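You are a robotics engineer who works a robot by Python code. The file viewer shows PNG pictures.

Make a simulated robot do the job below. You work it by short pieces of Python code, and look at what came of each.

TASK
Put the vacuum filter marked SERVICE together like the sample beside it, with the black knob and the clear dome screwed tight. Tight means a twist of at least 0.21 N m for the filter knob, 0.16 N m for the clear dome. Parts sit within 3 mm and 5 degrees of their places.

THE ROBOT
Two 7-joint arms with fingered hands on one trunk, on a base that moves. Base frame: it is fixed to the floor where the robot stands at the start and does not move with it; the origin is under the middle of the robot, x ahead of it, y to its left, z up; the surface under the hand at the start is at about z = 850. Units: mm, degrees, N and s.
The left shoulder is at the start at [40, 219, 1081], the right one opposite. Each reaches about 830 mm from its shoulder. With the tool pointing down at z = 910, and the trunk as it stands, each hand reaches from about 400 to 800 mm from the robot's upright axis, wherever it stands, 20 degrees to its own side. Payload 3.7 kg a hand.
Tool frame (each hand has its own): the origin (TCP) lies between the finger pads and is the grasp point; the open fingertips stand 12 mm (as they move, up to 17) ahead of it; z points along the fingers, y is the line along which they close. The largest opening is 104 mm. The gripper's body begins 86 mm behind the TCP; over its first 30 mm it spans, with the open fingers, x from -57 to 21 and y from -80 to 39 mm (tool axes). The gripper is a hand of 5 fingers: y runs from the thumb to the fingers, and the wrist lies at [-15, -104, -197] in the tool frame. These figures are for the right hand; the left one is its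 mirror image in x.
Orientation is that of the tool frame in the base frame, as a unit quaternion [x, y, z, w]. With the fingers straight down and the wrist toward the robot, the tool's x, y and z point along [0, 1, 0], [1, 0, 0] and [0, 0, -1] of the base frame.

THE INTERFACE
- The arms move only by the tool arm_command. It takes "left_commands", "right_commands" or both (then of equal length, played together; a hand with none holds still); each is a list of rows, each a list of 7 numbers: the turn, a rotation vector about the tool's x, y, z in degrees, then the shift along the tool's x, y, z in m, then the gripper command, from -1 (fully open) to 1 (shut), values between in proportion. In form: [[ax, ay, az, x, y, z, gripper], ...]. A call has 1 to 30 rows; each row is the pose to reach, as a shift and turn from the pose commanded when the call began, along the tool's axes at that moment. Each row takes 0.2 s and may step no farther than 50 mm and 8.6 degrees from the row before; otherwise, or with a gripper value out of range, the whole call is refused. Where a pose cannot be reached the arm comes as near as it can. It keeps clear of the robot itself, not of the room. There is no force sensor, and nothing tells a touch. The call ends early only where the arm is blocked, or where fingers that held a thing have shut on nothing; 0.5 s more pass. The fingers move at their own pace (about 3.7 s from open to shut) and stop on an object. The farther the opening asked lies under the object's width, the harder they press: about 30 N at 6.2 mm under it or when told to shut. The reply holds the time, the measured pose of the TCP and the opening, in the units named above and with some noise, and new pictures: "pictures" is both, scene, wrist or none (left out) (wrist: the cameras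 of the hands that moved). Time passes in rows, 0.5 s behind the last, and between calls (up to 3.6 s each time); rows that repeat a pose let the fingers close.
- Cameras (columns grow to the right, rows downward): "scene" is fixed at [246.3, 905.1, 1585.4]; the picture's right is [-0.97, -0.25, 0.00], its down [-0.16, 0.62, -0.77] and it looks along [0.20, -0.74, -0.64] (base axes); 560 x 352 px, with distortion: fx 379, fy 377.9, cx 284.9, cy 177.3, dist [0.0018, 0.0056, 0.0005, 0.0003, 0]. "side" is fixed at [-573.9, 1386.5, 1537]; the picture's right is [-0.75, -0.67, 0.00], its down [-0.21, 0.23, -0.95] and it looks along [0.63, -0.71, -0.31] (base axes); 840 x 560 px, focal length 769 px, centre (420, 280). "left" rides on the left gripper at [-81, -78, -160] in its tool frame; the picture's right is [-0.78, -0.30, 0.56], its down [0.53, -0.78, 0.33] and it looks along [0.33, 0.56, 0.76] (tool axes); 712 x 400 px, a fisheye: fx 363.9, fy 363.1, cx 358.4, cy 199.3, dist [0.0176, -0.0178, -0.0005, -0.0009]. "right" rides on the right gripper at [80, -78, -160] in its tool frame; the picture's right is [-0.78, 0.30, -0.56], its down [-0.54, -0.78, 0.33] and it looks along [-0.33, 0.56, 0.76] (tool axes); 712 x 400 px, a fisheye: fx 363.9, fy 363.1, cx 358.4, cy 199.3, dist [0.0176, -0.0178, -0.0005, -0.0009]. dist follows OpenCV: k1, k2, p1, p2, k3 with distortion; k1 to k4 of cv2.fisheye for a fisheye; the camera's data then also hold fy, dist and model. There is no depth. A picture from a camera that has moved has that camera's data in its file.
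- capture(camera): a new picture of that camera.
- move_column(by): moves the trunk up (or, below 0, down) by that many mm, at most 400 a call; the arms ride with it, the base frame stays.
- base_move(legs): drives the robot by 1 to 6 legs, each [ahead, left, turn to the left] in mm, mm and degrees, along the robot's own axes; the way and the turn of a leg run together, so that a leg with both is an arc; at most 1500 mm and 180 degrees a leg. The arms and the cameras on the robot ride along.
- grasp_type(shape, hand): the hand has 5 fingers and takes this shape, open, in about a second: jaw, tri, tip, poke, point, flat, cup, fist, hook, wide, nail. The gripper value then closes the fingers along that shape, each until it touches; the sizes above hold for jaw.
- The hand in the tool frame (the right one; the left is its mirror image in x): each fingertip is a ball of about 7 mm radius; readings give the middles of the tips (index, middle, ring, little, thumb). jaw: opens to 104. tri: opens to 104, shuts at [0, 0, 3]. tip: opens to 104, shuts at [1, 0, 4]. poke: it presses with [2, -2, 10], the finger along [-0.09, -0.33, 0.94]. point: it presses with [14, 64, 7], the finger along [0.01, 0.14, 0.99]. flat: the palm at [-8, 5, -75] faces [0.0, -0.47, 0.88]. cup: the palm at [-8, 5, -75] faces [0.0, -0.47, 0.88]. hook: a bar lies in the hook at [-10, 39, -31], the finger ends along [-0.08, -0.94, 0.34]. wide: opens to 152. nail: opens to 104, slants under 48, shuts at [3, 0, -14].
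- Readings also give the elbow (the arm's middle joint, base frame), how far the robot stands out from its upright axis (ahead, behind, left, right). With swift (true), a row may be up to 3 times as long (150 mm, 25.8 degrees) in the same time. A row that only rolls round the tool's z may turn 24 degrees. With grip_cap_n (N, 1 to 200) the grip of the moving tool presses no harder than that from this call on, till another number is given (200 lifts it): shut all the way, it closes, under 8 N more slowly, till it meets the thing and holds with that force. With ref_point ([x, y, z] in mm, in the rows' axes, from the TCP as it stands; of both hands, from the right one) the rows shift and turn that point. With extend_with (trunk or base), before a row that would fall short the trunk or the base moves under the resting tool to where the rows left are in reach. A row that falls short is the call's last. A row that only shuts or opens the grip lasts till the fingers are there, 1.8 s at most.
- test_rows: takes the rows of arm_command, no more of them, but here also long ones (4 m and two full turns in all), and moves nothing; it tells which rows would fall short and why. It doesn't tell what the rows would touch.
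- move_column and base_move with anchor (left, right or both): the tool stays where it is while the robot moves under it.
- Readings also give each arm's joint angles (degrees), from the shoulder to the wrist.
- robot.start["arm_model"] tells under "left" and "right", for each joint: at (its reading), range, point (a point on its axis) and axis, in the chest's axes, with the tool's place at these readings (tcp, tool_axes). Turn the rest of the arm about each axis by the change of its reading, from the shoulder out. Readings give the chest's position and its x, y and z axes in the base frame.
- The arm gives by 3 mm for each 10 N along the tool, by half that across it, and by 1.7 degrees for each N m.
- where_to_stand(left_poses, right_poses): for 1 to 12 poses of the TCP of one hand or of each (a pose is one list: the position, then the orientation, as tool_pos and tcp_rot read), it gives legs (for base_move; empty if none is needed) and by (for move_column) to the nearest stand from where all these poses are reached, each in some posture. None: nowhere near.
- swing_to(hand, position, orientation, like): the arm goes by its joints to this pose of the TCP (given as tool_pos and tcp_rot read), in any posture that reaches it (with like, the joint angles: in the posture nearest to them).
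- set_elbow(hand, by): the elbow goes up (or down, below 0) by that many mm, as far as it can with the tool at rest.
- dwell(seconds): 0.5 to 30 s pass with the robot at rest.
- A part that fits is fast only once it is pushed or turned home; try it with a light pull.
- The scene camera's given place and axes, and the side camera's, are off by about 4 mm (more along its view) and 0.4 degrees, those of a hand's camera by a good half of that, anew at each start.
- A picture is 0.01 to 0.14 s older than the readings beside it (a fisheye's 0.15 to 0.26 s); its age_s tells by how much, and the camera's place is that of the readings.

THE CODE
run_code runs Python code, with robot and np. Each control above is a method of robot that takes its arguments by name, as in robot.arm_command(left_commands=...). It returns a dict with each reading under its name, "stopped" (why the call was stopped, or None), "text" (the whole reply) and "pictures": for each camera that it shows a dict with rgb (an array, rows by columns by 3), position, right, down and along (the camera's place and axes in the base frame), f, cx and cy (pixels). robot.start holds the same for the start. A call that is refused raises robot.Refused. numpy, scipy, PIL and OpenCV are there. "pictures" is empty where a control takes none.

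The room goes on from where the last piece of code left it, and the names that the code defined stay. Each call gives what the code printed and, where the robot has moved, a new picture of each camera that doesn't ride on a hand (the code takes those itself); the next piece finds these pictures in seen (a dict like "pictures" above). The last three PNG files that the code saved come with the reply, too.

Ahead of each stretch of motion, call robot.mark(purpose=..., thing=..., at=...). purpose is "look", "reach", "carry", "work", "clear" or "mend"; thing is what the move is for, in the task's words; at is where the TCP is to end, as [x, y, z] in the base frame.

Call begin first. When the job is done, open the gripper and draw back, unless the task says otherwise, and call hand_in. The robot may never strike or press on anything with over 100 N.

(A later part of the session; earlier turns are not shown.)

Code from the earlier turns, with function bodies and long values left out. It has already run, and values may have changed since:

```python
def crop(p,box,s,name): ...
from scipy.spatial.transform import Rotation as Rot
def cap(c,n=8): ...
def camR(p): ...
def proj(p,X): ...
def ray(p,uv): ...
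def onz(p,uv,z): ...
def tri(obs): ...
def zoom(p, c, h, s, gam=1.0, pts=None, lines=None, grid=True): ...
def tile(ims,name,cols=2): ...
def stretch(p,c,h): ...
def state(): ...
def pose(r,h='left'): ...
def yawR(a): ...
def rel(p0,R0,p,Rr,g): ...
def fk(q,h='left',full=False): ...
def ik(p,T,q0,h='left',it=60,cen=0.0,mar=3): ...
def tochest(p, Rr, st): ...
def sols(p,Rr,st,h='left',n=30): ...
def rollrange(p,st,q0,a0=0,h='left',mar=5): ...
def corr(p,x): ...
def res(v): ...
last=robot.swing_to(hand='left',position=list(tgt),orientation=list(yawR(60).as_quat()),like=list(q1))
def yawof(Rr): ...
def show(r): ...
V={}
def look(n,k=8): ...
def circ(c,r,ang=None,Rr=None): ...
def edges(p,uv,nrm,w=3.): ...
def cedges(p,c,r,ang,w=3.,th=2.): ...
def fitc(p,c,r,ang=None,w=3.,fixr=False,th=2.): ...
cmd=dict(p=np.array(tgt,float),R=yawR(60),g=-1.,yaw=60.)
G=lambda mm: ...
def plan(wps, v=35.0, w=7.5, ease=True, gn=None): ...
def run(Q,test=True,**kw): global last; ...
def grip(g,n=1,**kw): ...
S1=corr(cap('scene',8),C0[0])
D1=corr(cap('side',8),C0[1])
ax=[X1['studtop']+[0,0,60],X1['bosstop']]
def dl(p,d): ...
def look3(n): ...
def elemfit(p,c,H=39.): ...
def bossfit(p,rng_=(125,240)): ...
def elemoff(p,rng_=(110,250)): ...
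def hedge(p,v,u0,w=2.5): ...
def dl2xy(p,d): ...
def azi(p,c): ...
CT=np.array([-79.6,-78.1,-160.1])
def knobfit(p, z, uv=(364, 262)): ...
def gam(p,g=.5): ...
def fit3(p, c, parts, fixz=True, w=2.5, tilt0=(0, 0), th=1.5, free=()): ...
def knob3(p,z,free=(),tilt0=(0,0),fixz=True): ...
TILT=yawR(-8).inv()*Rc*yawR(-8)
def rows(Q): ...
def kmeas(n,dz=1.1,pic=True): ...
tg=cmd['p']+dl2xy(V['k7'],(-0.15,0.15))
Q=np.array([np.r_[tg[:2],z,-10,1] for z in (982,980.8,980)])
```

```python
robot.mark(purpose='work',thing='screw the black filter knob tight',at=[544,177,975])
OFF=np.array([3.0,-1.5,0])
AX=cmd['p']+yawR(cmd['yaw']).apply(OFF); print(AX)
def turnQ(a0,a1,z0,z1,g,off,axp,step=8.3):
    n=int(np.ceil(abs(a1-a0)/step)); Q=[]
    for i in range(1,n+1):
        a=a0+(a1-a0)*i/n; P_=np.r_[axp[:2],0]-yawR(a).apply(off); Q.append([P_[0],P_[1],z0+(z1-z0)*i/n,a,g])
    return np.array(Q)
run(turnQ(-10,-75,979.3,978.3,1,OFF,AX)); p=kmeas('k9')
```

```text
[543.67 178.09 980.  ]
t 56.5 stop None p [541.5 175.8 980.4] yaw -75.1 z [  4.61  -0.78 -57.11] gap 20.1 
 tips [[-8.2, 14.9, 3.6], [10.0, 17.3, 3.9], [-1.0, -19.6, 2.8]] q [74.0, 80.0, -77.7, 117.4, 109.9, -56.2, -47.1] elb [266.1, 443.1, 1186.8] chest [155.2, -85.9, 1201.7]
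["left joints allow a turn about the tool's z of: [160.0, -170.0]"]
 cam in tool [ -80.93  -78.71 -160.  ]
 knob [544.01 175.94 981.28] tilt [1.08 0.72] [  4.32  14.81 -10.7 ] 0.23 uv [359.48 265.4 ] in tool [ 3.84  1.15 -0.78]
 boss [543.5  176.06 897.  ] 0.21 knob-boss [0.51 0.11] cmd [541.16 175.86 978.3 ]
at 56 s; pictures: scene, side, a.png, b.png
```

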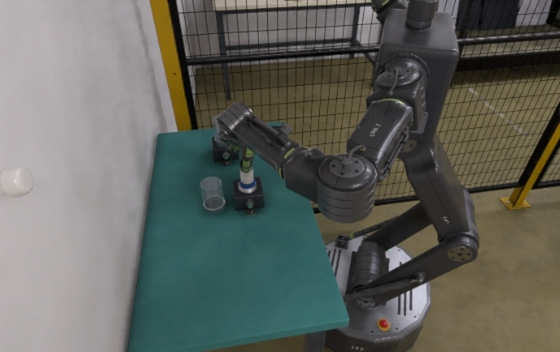

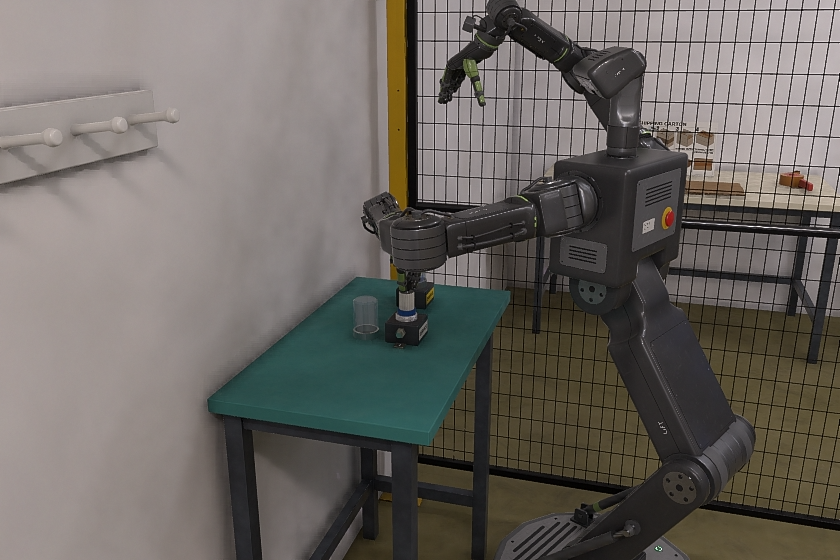

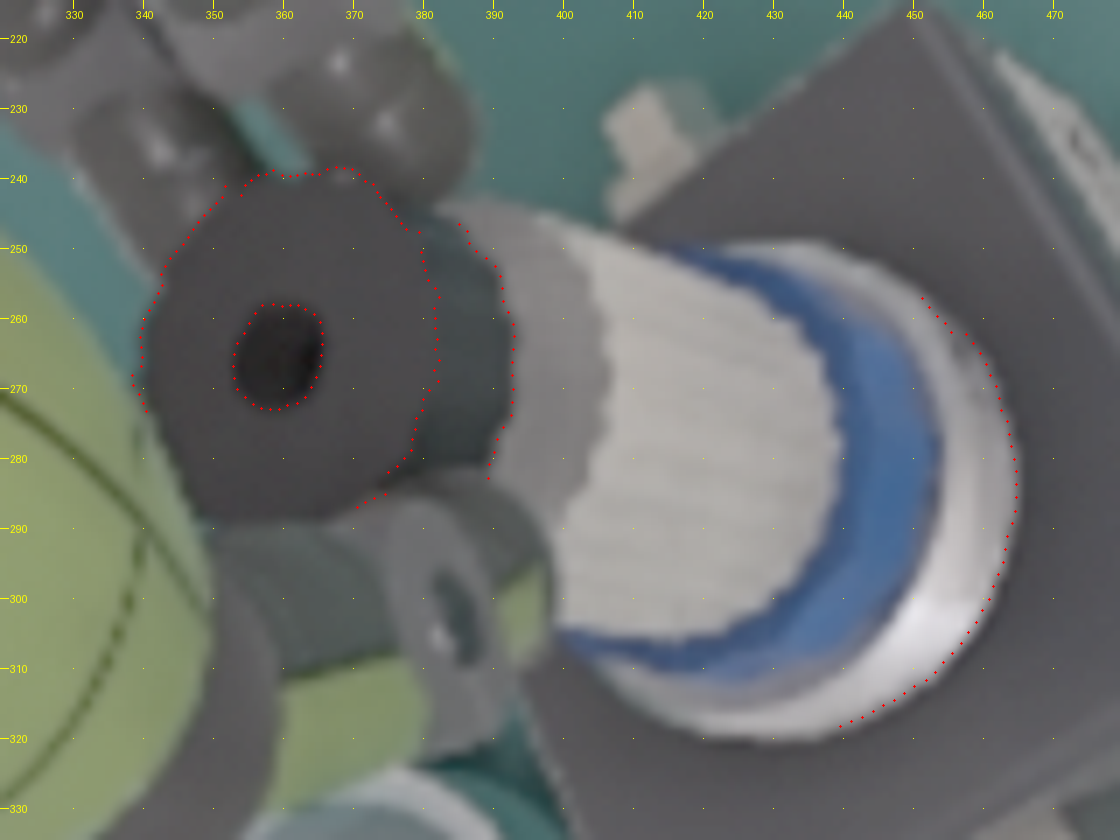

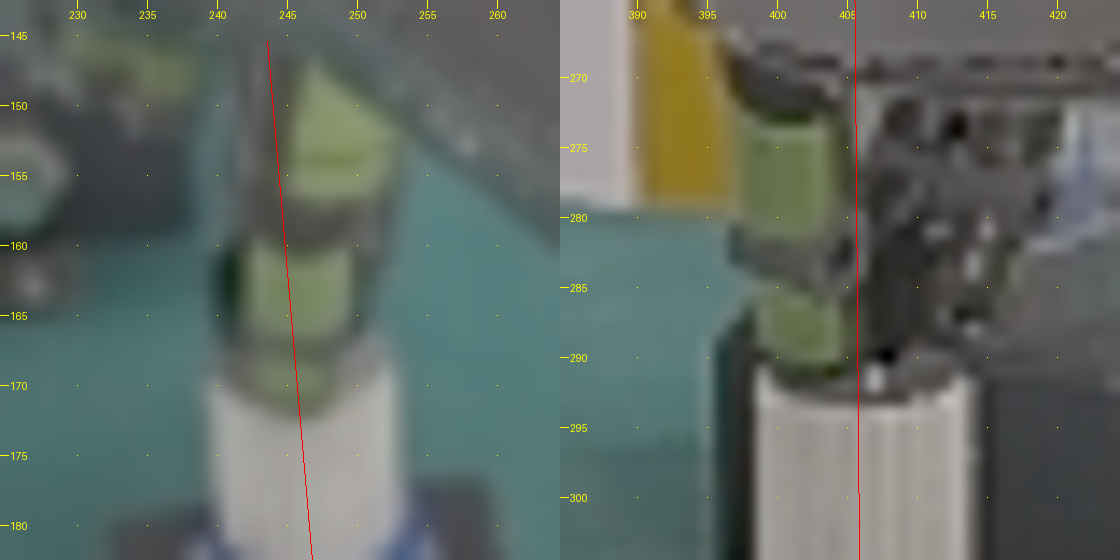

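```python
run(turnQ(-75,-141,978.4,978.2,1,OFF,AX)); p=kmeas('k10')
def kheight(p,k):
    # knob top above the element's top, from the one picture: both share the stud's axis
    az=azi(p,k['c']); el=fitc(gam(p),np.r_[k['c'][:2]-dl2xy(p,(1,0))[:2],961],16.95,ang=az+np.r_[150:235:2],w=3,fixr=True,th=1)
    d=dl(p,k['c']-el[0]); u=k['c']-p['position']; sl=np.hypot(u[0],u[1])/-u[2]
    return k['c'][2]+d[0]/sl-961,d[1],el[3]
for n in ['k6','k7','k8','k9','k10']: print(n,np.array(kheight(V[n],V[n]['k'])))
```

```text
t 58.4 stop None p [540.2 180.8 978.6] yaw -141.0 z [  1.17  -5.   -57.07] gap 20.1 
 tips [[-8.5, 14.5, 4.4], [10.0, 17.3, 3.9], [0.1, -21.2, 2.9]] q [79.1, 59.1, -79.5, 93.5, 123.3, -98.3, -105.3] elb [372.2, 393.5, 1170.1] chest [156.8, -83.6, 1198.8]
["left joints allow a turn about the tool's z of: [90.0, -240.0]"]
 cam in tool [ -79.27  -78.39 -160.  ]
 knob [541.72 176.53 979.61] tilt [1.12 0.83] [  4.22  14.62 -11.46] 0.29 uv [358.29 265.98] in tool [ 4.01  1.83 -0.71]
 boss [541.53 177.32 897.  ] 0.16 knob-boss [0.78 0.21] cmd [540.62 179.48 978.2 ]
k6 [26.07 -0.29  0.2 ]
k7 [23.95 -0.22  0.17]
k8 [20.61 -0.33  0.15]
k9 [20.49  0.42  0.22]
k10 [18.81  0.43  0.15]
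at 58 s; pictures: scene, side, a.png, b.png
```

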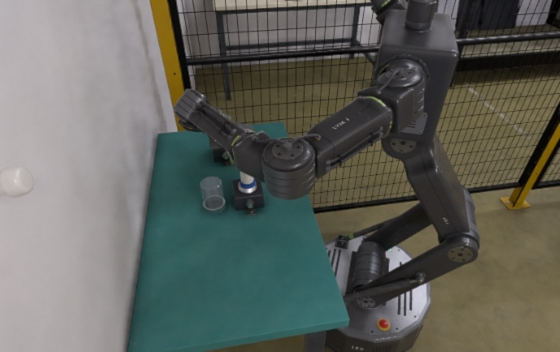

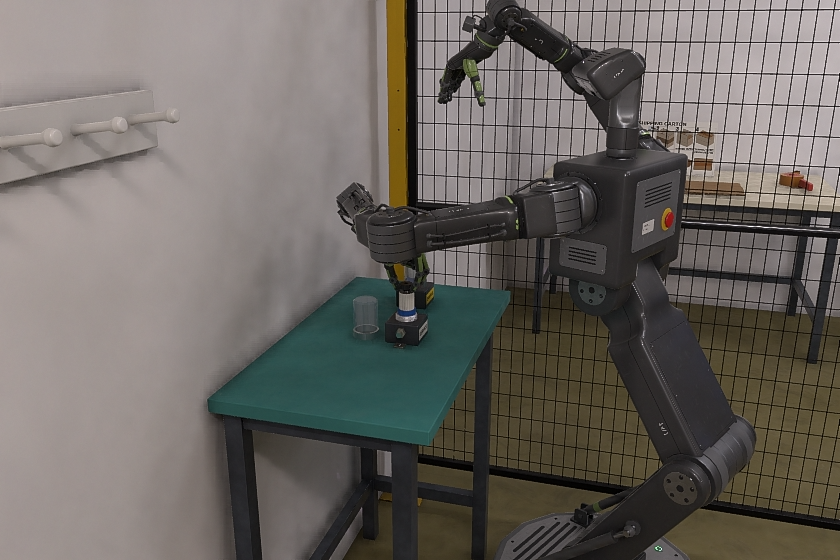

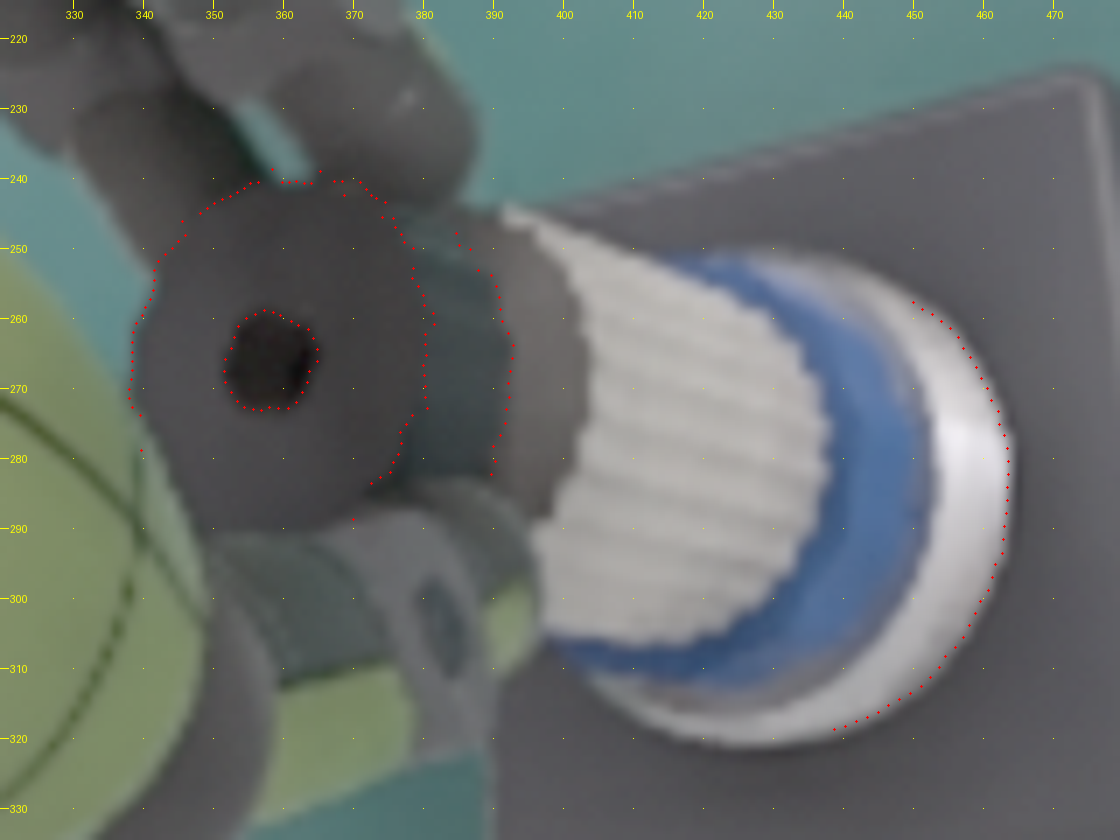

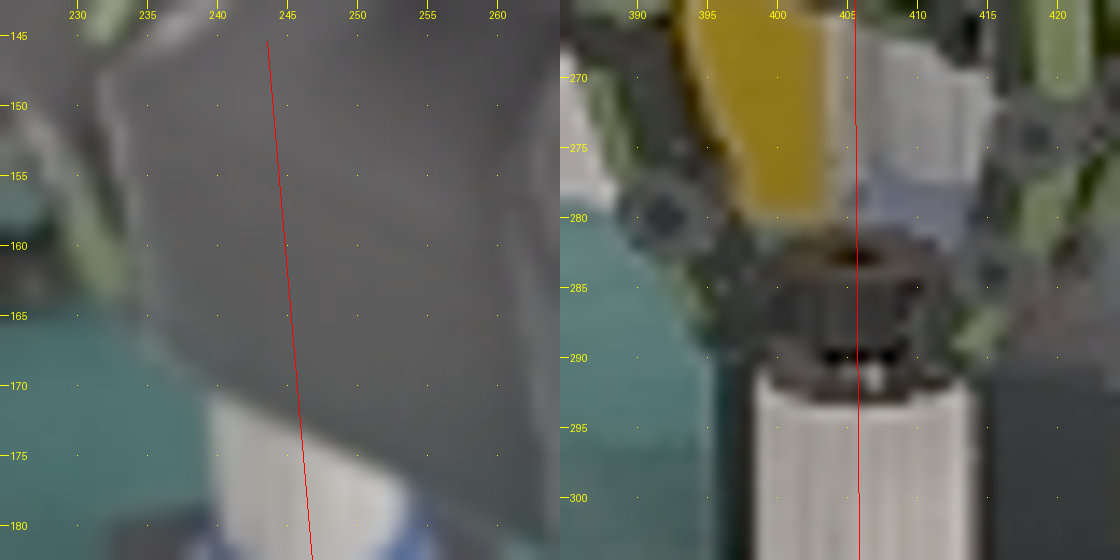

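```python
AX=np.array([543.6,178.3,0]); OFF=np.array([0.3,-2.0,0])
def raw(poses,test=True,**kw):
    # poses: list of (p,yaw,tilt,g)
    global last
    rw=[rel(cmd['p'],cmd['R'],p_,yawR(a)*T,g) for p_,a,T,g in poses]
    if test:
        t=robot.test_rows(left_commands=rw)
        if 'every row is in reach' not in t['text']: print('NOT RUN',t['text']); return False
    last=robot.arm_command(left_commands=rw,**kw); p_,a,T,g=poses[-1]
    cmd.update(p=np.array(p_,float),R=yawR(a)*T,g=g,yaw=float(a)); show(last); return last['stopped'] is None
I=Rot.identity()
def at(a,z,off=None,axp=None):
    P_=np.r_[(AX if axp is None else axp)[:2],0]-yawR(a).apply(OFF if off is None else off); P_[2]=z; return P_
A0,A1=12,-163
P_=at(A0,978.5)
ps=[(cmd['p'],cmd['yaw'],TILT,G(36)),(P_,-135,I,G(36))]+[(P_,a,I,G(36)) for a in (-118,-98,-78,-58,-38,-18,0,A0)]
Qt=turnQ(A0,A1,978.5,977,1,OFF,AX,step=10)
print(robot.test_rows(left_commands=[rel(cmd['p'],cmd['R'],p_,yawR(a)*T,g) for p_,a,T,g in ps+[(q[:3],q[3],I,1) for q in Qt]])['text'][:300])
TILT=I
if raw(ps): p=kmeas('k11',dz=1.8); print(kheight(p,p['k']))
```

```text
every row is in reach
left fingertips at the last pose, as now bent (base frame): [[526.0, 182.0, 973.0], [528.0, 163.0, 973.0], [554.0, 155.0, 1042.0], [558.0, 144.0, 1047.0], [562.0, 183.0, 974.0]]
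t 61.5 stop None p [545.9 177.7 979.1] yaw 12.0 z [  0.41  -0.04 -57.3 ] gap 35.6 
 tips [[-8.9, 25.2, 3.6], [10.0, 25.0, 4.2], [-0.1, -25.9, 3.2]] q [78.5, 73.0, -83.6, 139.9, 47.3, -82.8, 81.5] elb [304.1, 429.1, 1182.0] chest [155.4, -84.9, 1201.3]
 cam in tool [ -78.84  -78.28 -160.57]
 knob [545.87 178.9  981.37] tilt [ 0.79 -0.32] [  4.28  14.59 -10.91] 0.27 uv [363.62 263.81] in tool [ 0.41  0.42 -1.8 ]
 boss [545.65 179.5  897.  ] 0.1 knob-boss [-0.38 -0.51] cmd [545.62 178.42 978.5 ]
(np.float64(20.502711919409307), np.float64(-0.6495916044605466), np.float64(0.17867125129725686))
at 62 s; pictures: scene, side, a.png, b.png
```

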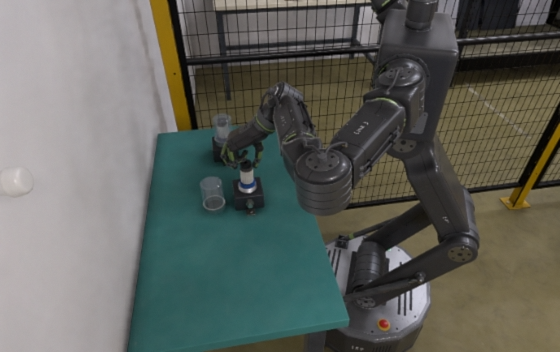

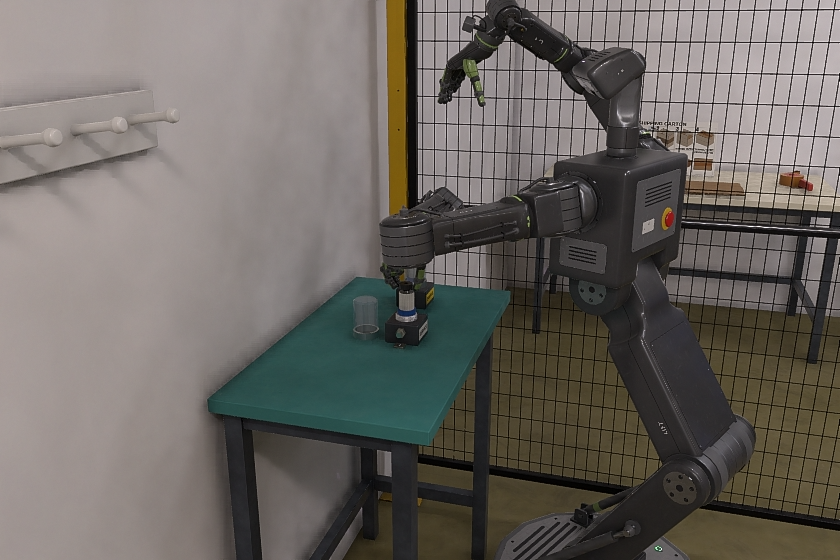

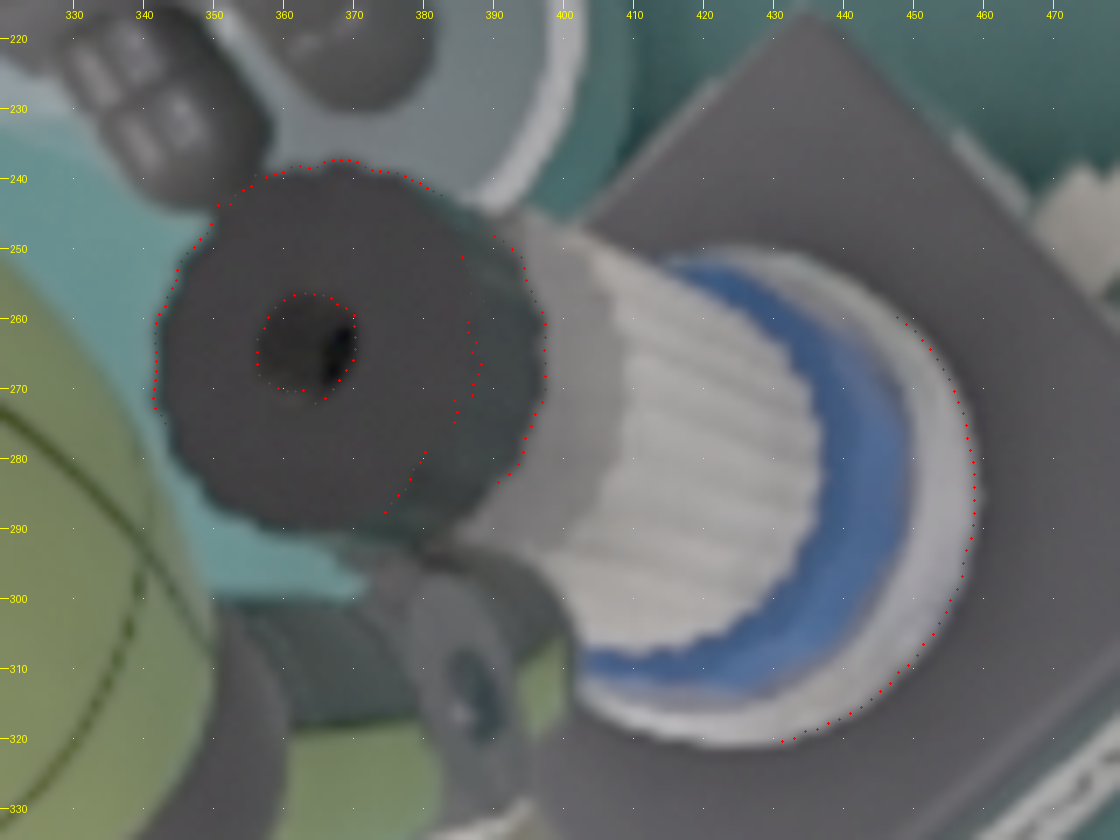

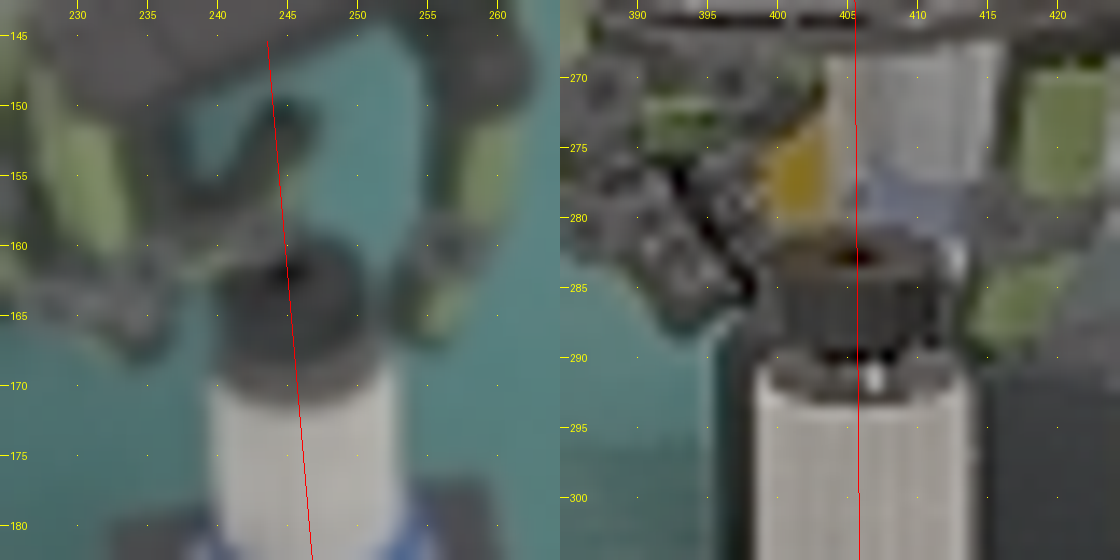

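```python
def stroke(z0,z1,a1=None,cap_=14,pre=1,step=8.4):
    a1=A1 if a1 is None else a1
    Q=np.vstack([[np.r_[cmd['p'],cmd['yaw'],1]]*pre,turnQ(cmd['yaw'],a1,z0,z1,1,OFF,AX,step)]) if pre else turnQ(cmd['yaw'],a1,z0,z1,1,OFF,AX,step)
    return run(Q,grip_cap_n=cap_)
def back(z,op,a0=None):
    a0=A0 if a0 is None else a0
    P_=at(a0,z); a=cmd['yaw']; n=int(np.ceil((a0-a-14)/21))
    ps=[(cmd['p'],a,I,G(op)),(P_,a+7,I,G(op))]+[(P_,x,I,G(op)) for x in np.linspace(a+7,a0-7,n+1)[1:]]+[(P_,a0,I,G(op))]
    return raw(ps)
if stroke(978,977.2,pre=2):
    p=kmeas('k12',dz=1.8); print(np.array(kheight(p,p['k'])))
```

```text
t 67.4 stop None p [542.  178.  978.1] yaw -163.2 z [ -0.28  -0.37 -57.3 ] gap 20.7 
 tips [[-8.9, 13.7, 4.8], [8.9, 15.2, 4.4], [-0.7, -22.5, 3.2]] q [82.9, 50.9, -84.6, 91.2, 118.1, -109.0, -117.6] elb [408.1, 364.4, 1178.9] chest [156.2, -84.5, 1201.7]
["left joints allow a turn about the tool's z of: [70.0, -260.0]"]
 cam in tool [ -81.68  -76.68 -158.99]
 knob [539.69 177.99 978.79] tilt [0.96 0.51] [  4.15  14.84 -11.25] 0.18 uv [362.14 263.98] in tool [ 1.42  0.8  -1.79]
 boss [545.5 177.  897. ] 0.51 knob-boss [ 1.59 -5.68] cmd [541.6 178.  977.2]
[17.94  0.16  0.18]
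at 67 s; pictures: scene, side, a.png, b.png
```

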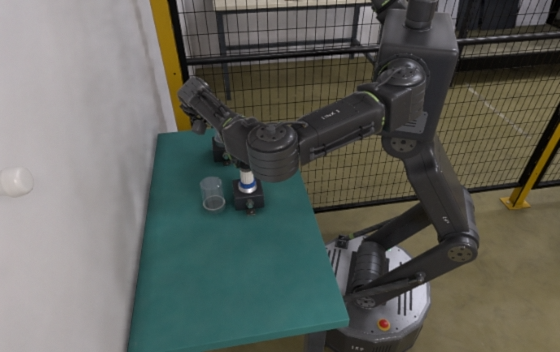

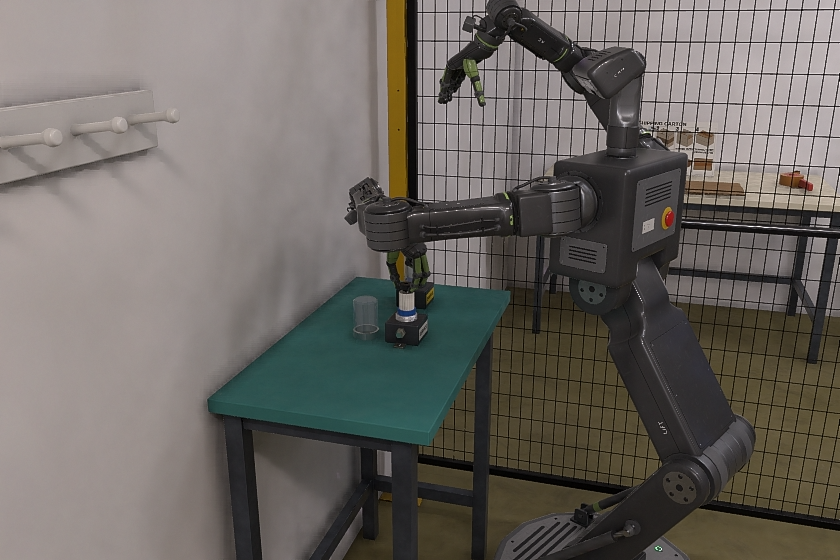

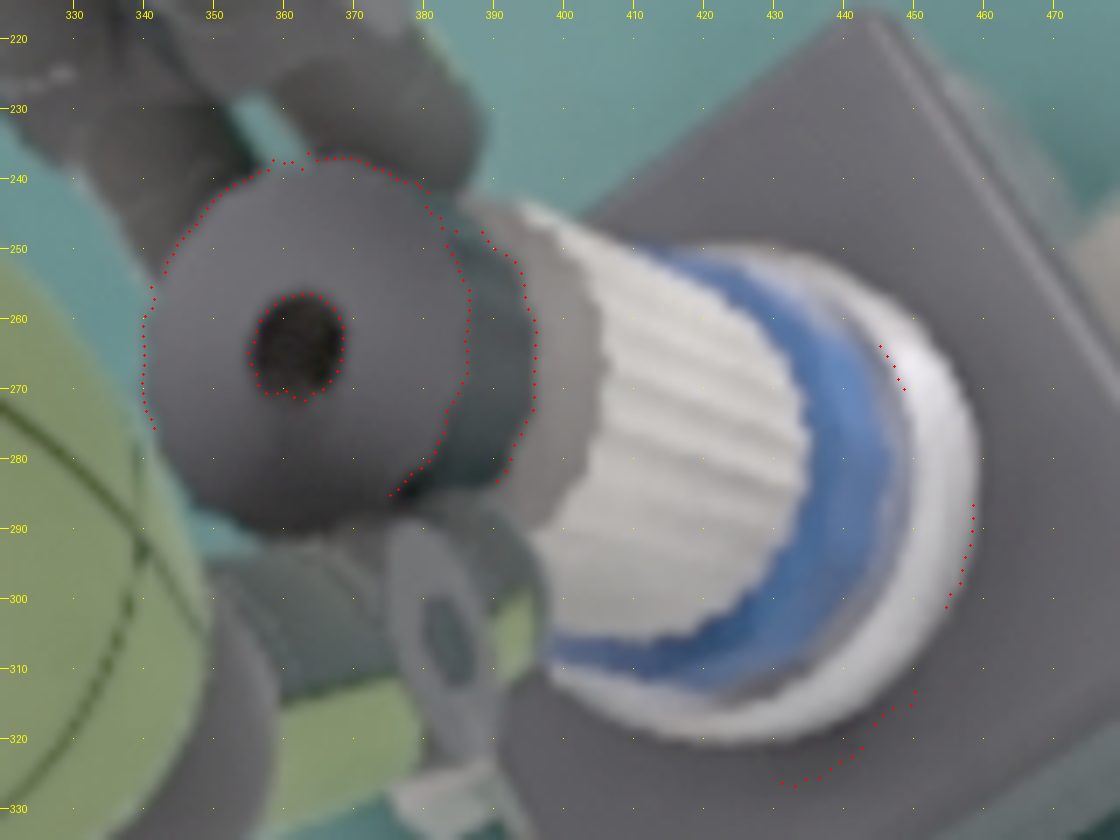

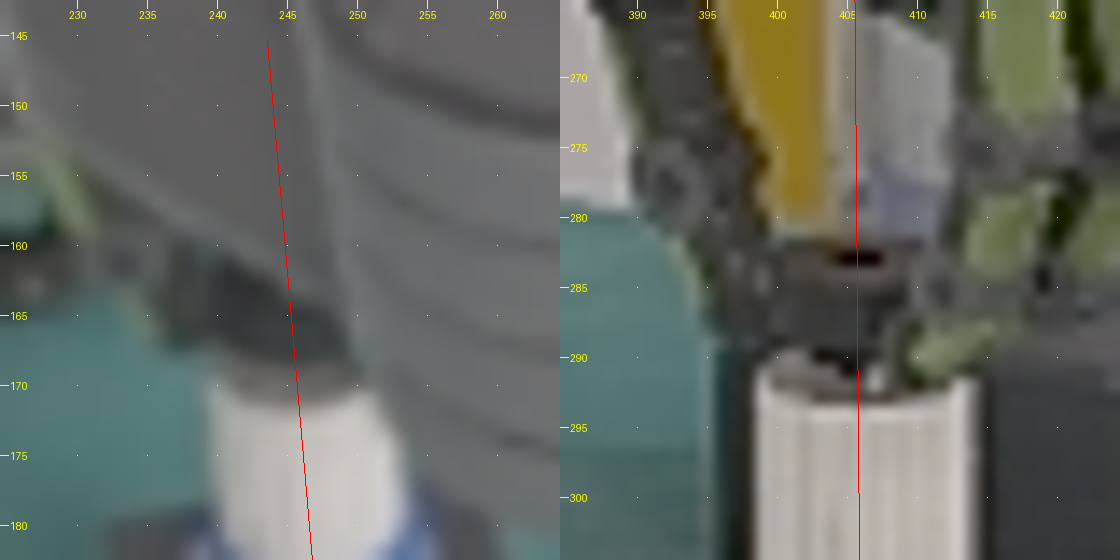

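```python
def bossfit(p,rng_=(125,240),c0=None):
    if c0 is None:
        t,Rr=pose(p['r']); c0=(544.5,177)
    u=np.array(c0[:2])-p['position'][:2]; az=np.degrees(np.arctan2(u[1],u[0]))
    return fitc(p,(c0[0],c0[1],897),24.67,ang=az+np.r_[rng_[0]:rng_[1]:3],w=3,fixr=True)
def km(n):
    p=look3(n); t,Rr=pose(last); tc=p['position']-Rr.apply(CT)
    c=onz(p,(363,264),tc[2]+1.8)
    k=fit3(gam(p),c,[[14.75,0,np.r_[-110:45:3]],[14.75,-11,np.r_[150:250:3]]],w=4); p['k']=k
    h=kheight(p,k); bo=bossfit(p,(120,250),k['c']); u=k['c']-p['position']; hb=k['c'][2]+dl(p,k['c']-bo[0])[0]/(np.hypot(u[0],u[1])/-u[2])
    yc=yawof(Rot.from_matrix(camR(p).T@MC))
    print(n,'h over element %.2f'%h[0],'z by boss %.2f'%hb,'uv',proj(p,k['c'])[0],'tilt',k['tilt'],'yaw lag tcp %.2f cam %.2f'%((yawof(Rr)-cmd['yaw']+180)%360-180,(yc-cmd['yaw']+180)%360-180)); return p
MC=np.mean([camR(V[n])@pose(V[n]['r'])[1].as_matrix() for n in V],0)
back(978,36); p=km('k13'); p=kmeas('k13',dz=1.8); print(np.array(kheight(p,p['k'])))
```

```text
t 70.8 stop None p [545.6 177.6 976.6] yaw 12.0 z [  0.41  -0.04 -57.3 ] gap 36.7 
 tips [[-8.4, 26.1, 3.4], [9.0, 25.0, 4.1], [-0.4, -26.2, 3.0]] q [79.9, 73.0, -85.5, 139.8, 47.1, -82.3, 81.7] elb [306.5, 428.9, 1182.8] chest [155.3, -84.2, 1200.2]
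 cam in tool [ -79.15  -76.3  -160.66]
k13 h over element 19.96 z by boss 980.01 uv [362.76 265.69] tilt [2.33 0.66] yaw lag tcp 0.02 cam 0.07
 cam in tool [ -79.15  -76.3  -160.66]
 knob [546.7  179.66 978.97] tilt [ 0.63 -0.89] [  4.28  14.66 -11.14] 0.24 uv [363.21 265.76] in tool [ 1.34 -0.28 -1.8 ]
 boss [545.97 179.59 897.  ] 0.18 knob-boss [ 0.44 -0.58] cmd [545.62 178.42 978.  ]
[19.55 -0.39  0.15]
at 71 s; pictures: scene, side, a.png, b.png
```

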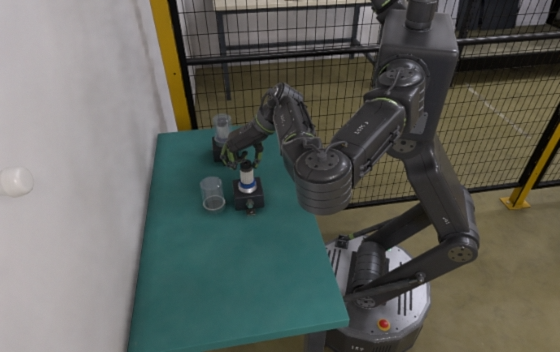

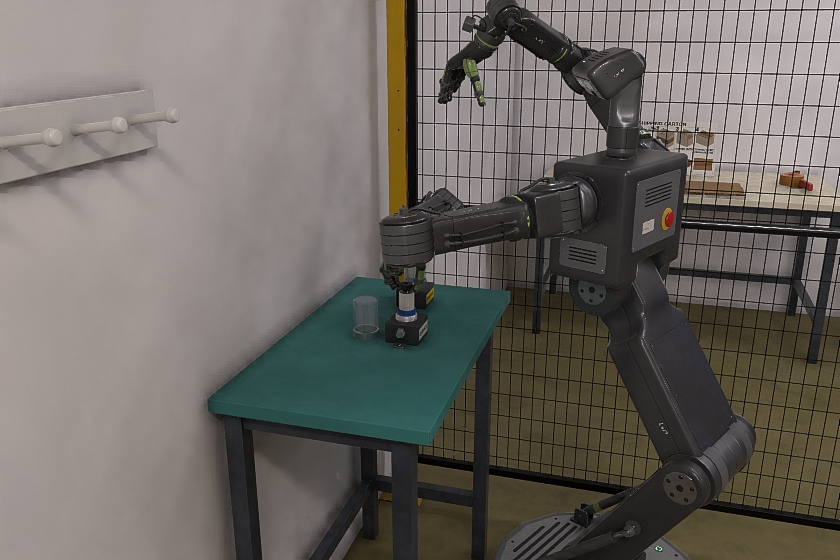

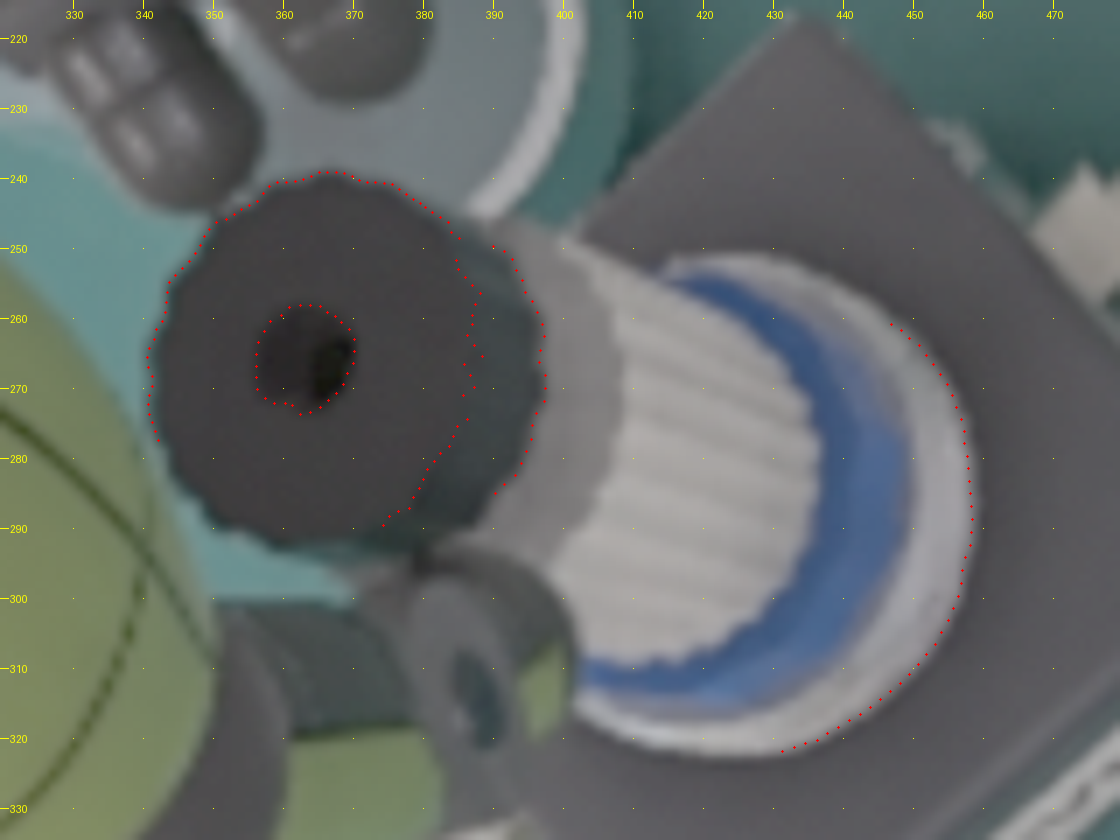

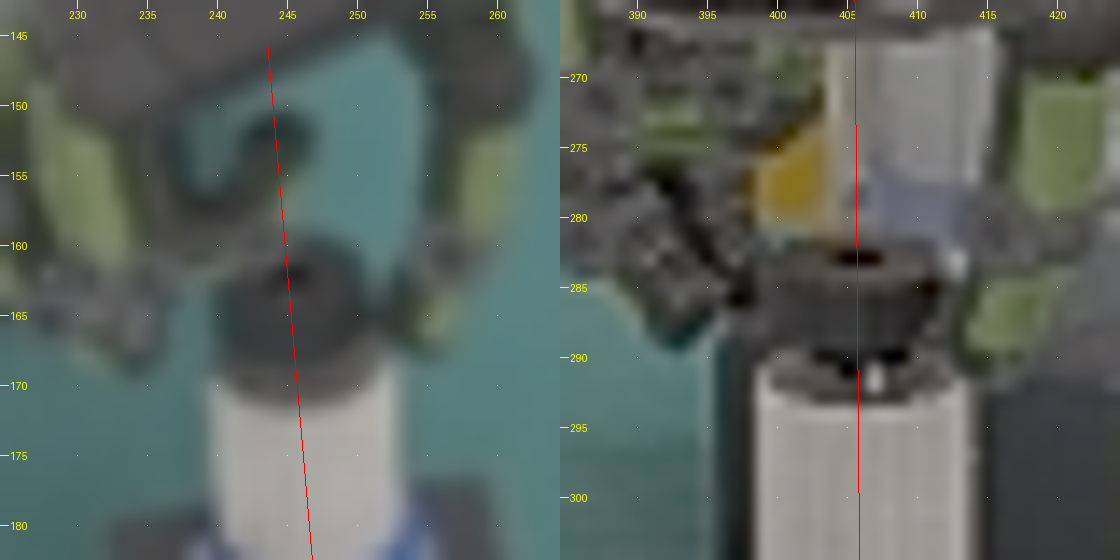

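```python
def lag():
    return (yawof(pose(last)[1])-cmd['yaw']+180)%360-180
z=977.6; ims=[]
for i in range(3):
    if not stroke(z,z-0.8,pre=2): break
    p=km('ks%d'%i); ims.append(zoom(p,(385,265),(55,45),6,.5))
    if lag()>0.25: print('twist'); break
    z-=0.65
    if not back(z,36): break
    p=km('kb%d'%i); ims.append(zoom(p,(385,265),(55,45),6,.5))
tile(ims,'a.png')
tile([zoom(p['S'],(245,163),20,14,.6),zoom(p['D'],(405,285),20,14,.6)],'b.png')
```

```text
t 76.7 stop None p [540.9 176.8 977. ] yaw -163.2 z [ -0.37  -0.3  -57.3 ] gap 17.0 
 tips [[-9.9, 14.1, 5.2], [10.4, 13.7, 3.9], [0.2, -22.0, 3.3]] q [82.5, 50.9, -84.4, 91.3, 117.9, -108.9, -117.5] elb [404.8, 364.3, 1178.6] chest [156.0, -85.2, 1203.3]
["left joints allow a turn about the tool's z of: [70.0, -260.0]"]
 cam in tool [ -81.93  -77.85 -159.66]
ks0 h over element 17.53 z by boss 979.20 uv [363.48 264.78] tilt [ 1.07 -0.06] yaw lag tcp -0.17 cam -0.04
t 80.1 stop None p [546.  178.8 977.9] yaw 12.0 z [  0.34  -0.13 -57.3 ] gap 34.9 
 tips [[-9.2, 24.8, 3.8], [8.7, 24.1, 4.4], [0.1, -25.7, 2.5]] q [81.5, 73.1, -87.5, 139.8, 47.0, -81.7, 82.1] elb [303.1, 433.0, 1185.6] chest [153.8, -84.6, 1201.3]
 cam in tool [ -79.29  -78.28 -158.95]
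kb0 h over element 19.43 z by boss 979.76 uv [362.38 264.67] tilt [0.86 1.04] yaw lag tcp 0.02 cam 0.06
t 85.9 stop None p [542.1 176.6 976. ] yaw -162.9 z [ -0.16  -0.02 -57.3 ] gap 21.5 
 tips [[-9.1, 15.3, 4.1], [10.4, 16.0, 4.4], [0.9, -20.3, 3.6]] q [83.0, 50.9, -84.8, 91.2, 118.0, -109.0, -117.3] elb [406.5, 367.1, 1176.5] chest [155.8, -85.5, 1201.5]
["left joints allow a turn about the tool's z of: [70.0, -260.0]"]
 cam in tool [ -82.69  -77.57 -160.48]
ks1 h over element 16.91 z by boss 979.85 uv [361.59 263.13] tilt [1.72 1.23] yaw lag tcp 0.09 cam 0.16
t 89.2 stop None p [545.9 178.  976.5] yaw 12.2 z [  0.25  -0.06 -57.3 ] gap 36.8 
 tips [[-8.8, 25.9, 4.6], [8.5, 24.7, 3.6], [0.1, -25.9, 2.9]] q [80.9, 72.7, -86.9, 139.7, 47.1, -82.1, 82.3] elb [302.6, 429.7, 1185.4] chest [155.3, -85.0, 1201.0]
 cam in tool [ -80.82  -77.5  -158.47]
kb1 h over element 18.75 z by boss 979.41 uv [361.72 264.27] tilt [1.52 1.9 ] yaw lag tcp 0.18 cam 0.34
t 95.3 stop None p [541.4 178.5 975.4] yaw -163.3 z [  0.18  -0.14 -57.3 ] gap 22.3 
 tips [[-8.9, 15.7, 3.8], [8.2, 16.0, 4.3], [0.7, -22.4, 2.5]] q [83.2, 51.1, -85.4, 91.5, 117.8, -108.4, -117.8] elb [410.1, 368.3, 1179.0] chest [156.0, -85.7, 1201.8]
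["left joints allow a turn about the tool's z of: [70.0, -260.0]"]
 cam in tool [ -81.    -77.82 -159.58]
ks2 h over element 16.43 z by boss 979.20 uv [361.7  263.75] tilt [ 0.37 -0.02] yaw lag tcp -0.33 cam -0.31
t 98.9 stop None p [545.6 178.9 974.6] yaw 11.9 z [  0.09  -0.07 -57.3 ] gap 37.9 
 tips [[-9.1, 25.1, 3.6], [9.0, 25.1, 3.7], [-0.2, -27.0, 2.2]] q [81.5, 73.0, -87.8, 139.5, 47.0, -81.5, 81.9] elb [303.7, 428.2, 1188.3] chest [155.1, -84.4, 1201.3]
 cam in tool [ -79.89  -78.56 -160.28]
kb2 h over element 18.09 z by boss 978.54 uv [363.35 265.68] tilt [2.69 1.09] yaw lag tcp -0.07 cam -0.13
at 99 s; pictures: scene, side, a.png, b.png
```

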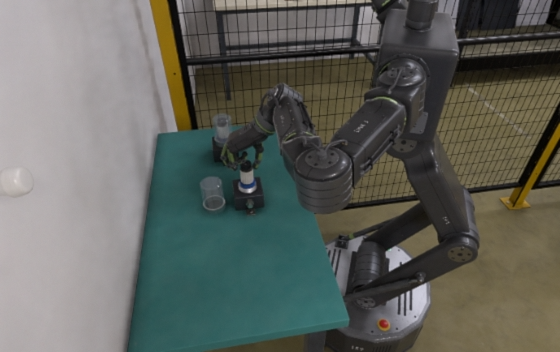

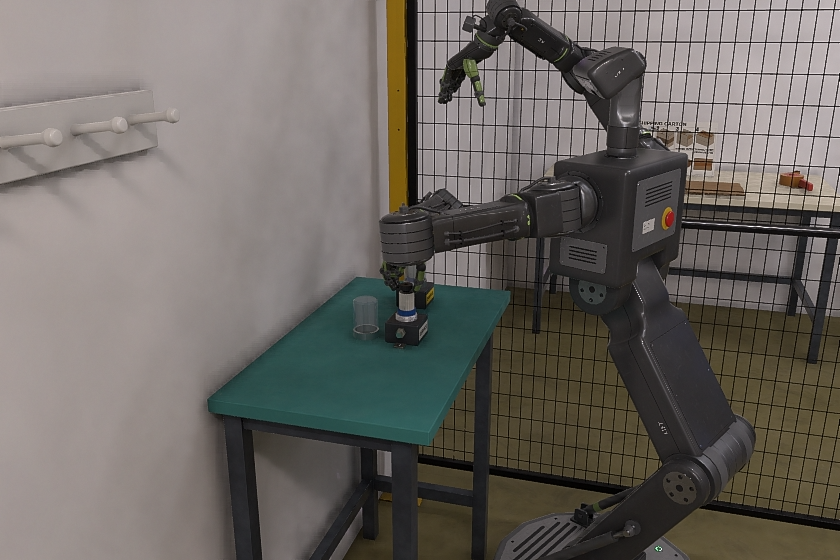

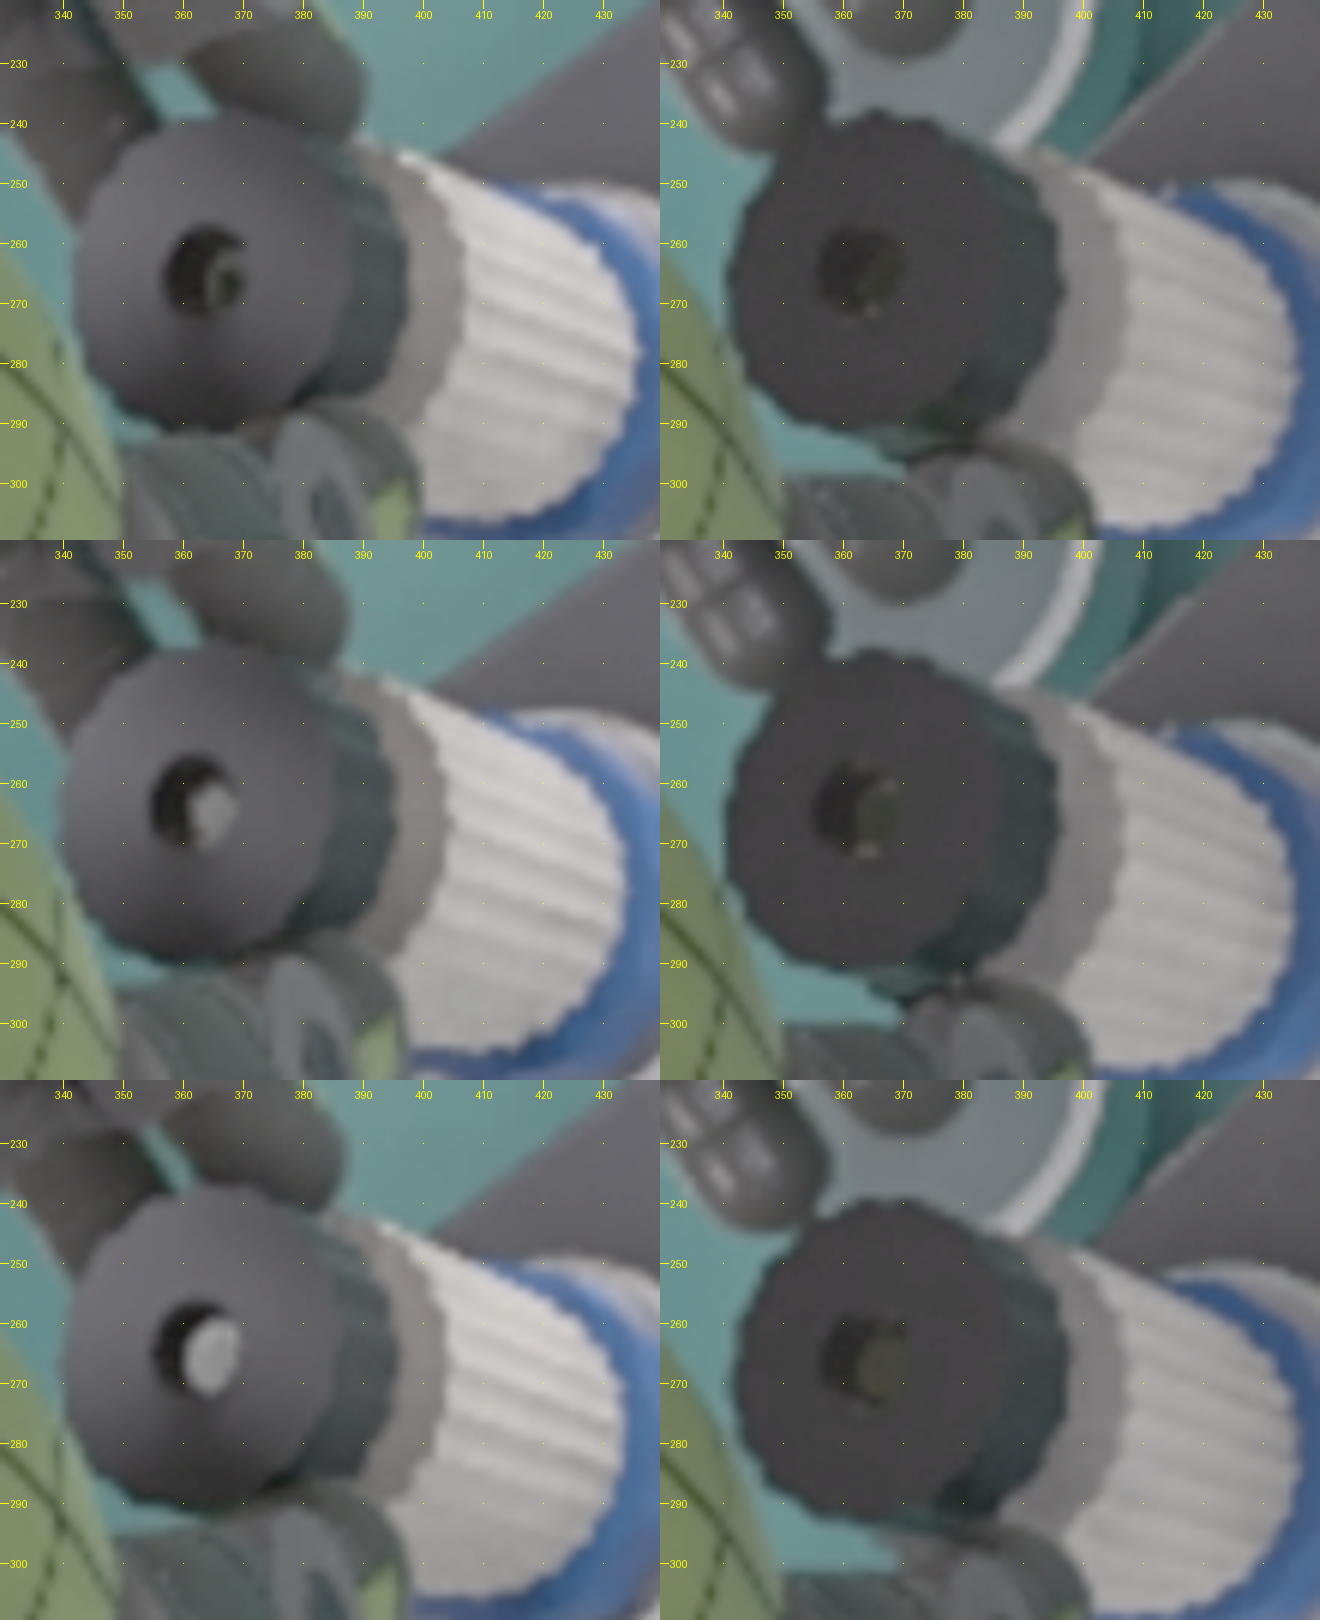

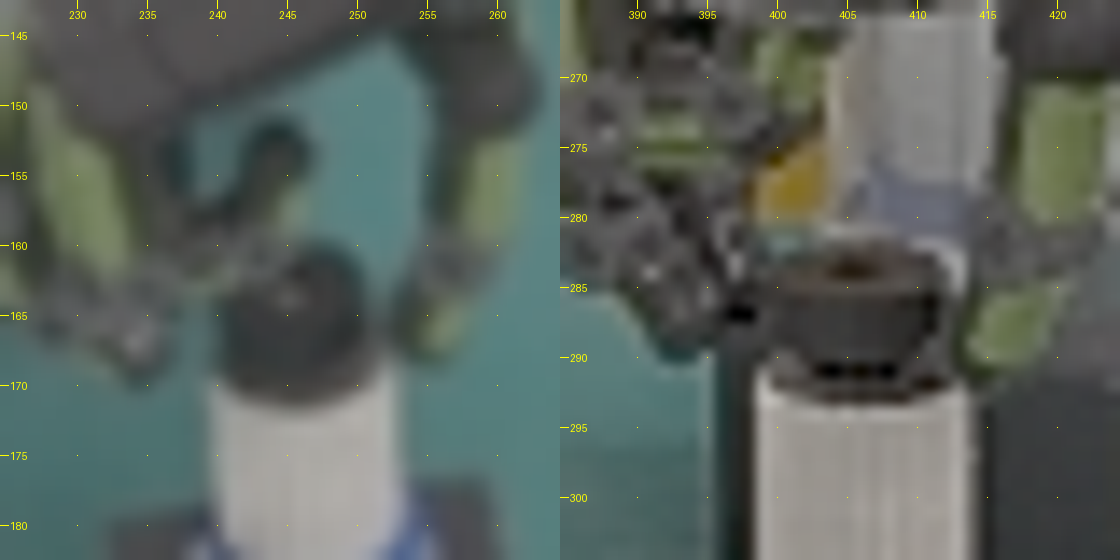

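```python
def km(n):
    p=look3(n); t,Rr=pose(last); tc=p['position']-Rr.apply(CT)
    c=onz(p,(363,264),tc[2]+1.8)
    k=fit3(gam(p),c,[[14.75,0,np.r_[-110:45:3]],[14.75,-11,np.r_[150:250:3]]],w=4); p['k']=k
    p['h']=kheight(p,k)[0]
    yc=yawof(Rot.from_matrix(camR(p).T@MC)); f=np.array(last['left_fingertips']); p['tw']=(f[0,0]+f[1,0])/2-f[4,0]
    print('>>',n,'h %.2f'%p['h'],'uv',proj(p,k['c'])[0],'lag tcp %.2f cam %.2f'%(lag(),(yc-cmd['yaw']+180)%360-180),'finger twist %.1f'%p['tw']); return p
hp=16.43; ims=[]
for i in range(3,6):
    if not stroke(z,z-0.7,pre=2): break
    p=km('ks%d'%i); ims.append(zoom(p,(380,265),(55,55),6,.5))
    if lag()>0.4 or hp-p['h']<0.25 or abs(p['tw'])>3: print('twist'); break
    hp=p['h']; z-=0.6
    if not back(z,36): break
    p=km('kb%d'%i)
tile(ims,'a.png')
tile([zoom(p['S'],(245,163),20,14,.6),zoom(p['D'],(405,285),20,14,.6)],'b.png')
```

```text
t 105.0 stop None p [541.7 176.7 974.7] yaw -163.2 z [ -0.16  -0.02 -57.3 ] gap 20.8 
 tips [[-8.5, 14.7, 3.8], [8.7, 14.3, 3.5], [0.6, -22.2, 3.2]] q [85.0, 51.0, -87.8, 91.4, 119.0, -107.6, -118.0] elb [406.4, 364.2, 1184.2] chest [156.0, -85.5, 1200.5]
["left joints allow a turn about the tool's z of: [70.0, -260.0]"]
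 cam in tool [ -82.65  -78.13 -160.39]
>> ks3 h 16.37 uv [364.04 263.99] lag tcp -0.17 cam -0.10 finger twist -0.5
twist
at 105 s; pictures: scene, side, a.png, b.png
```

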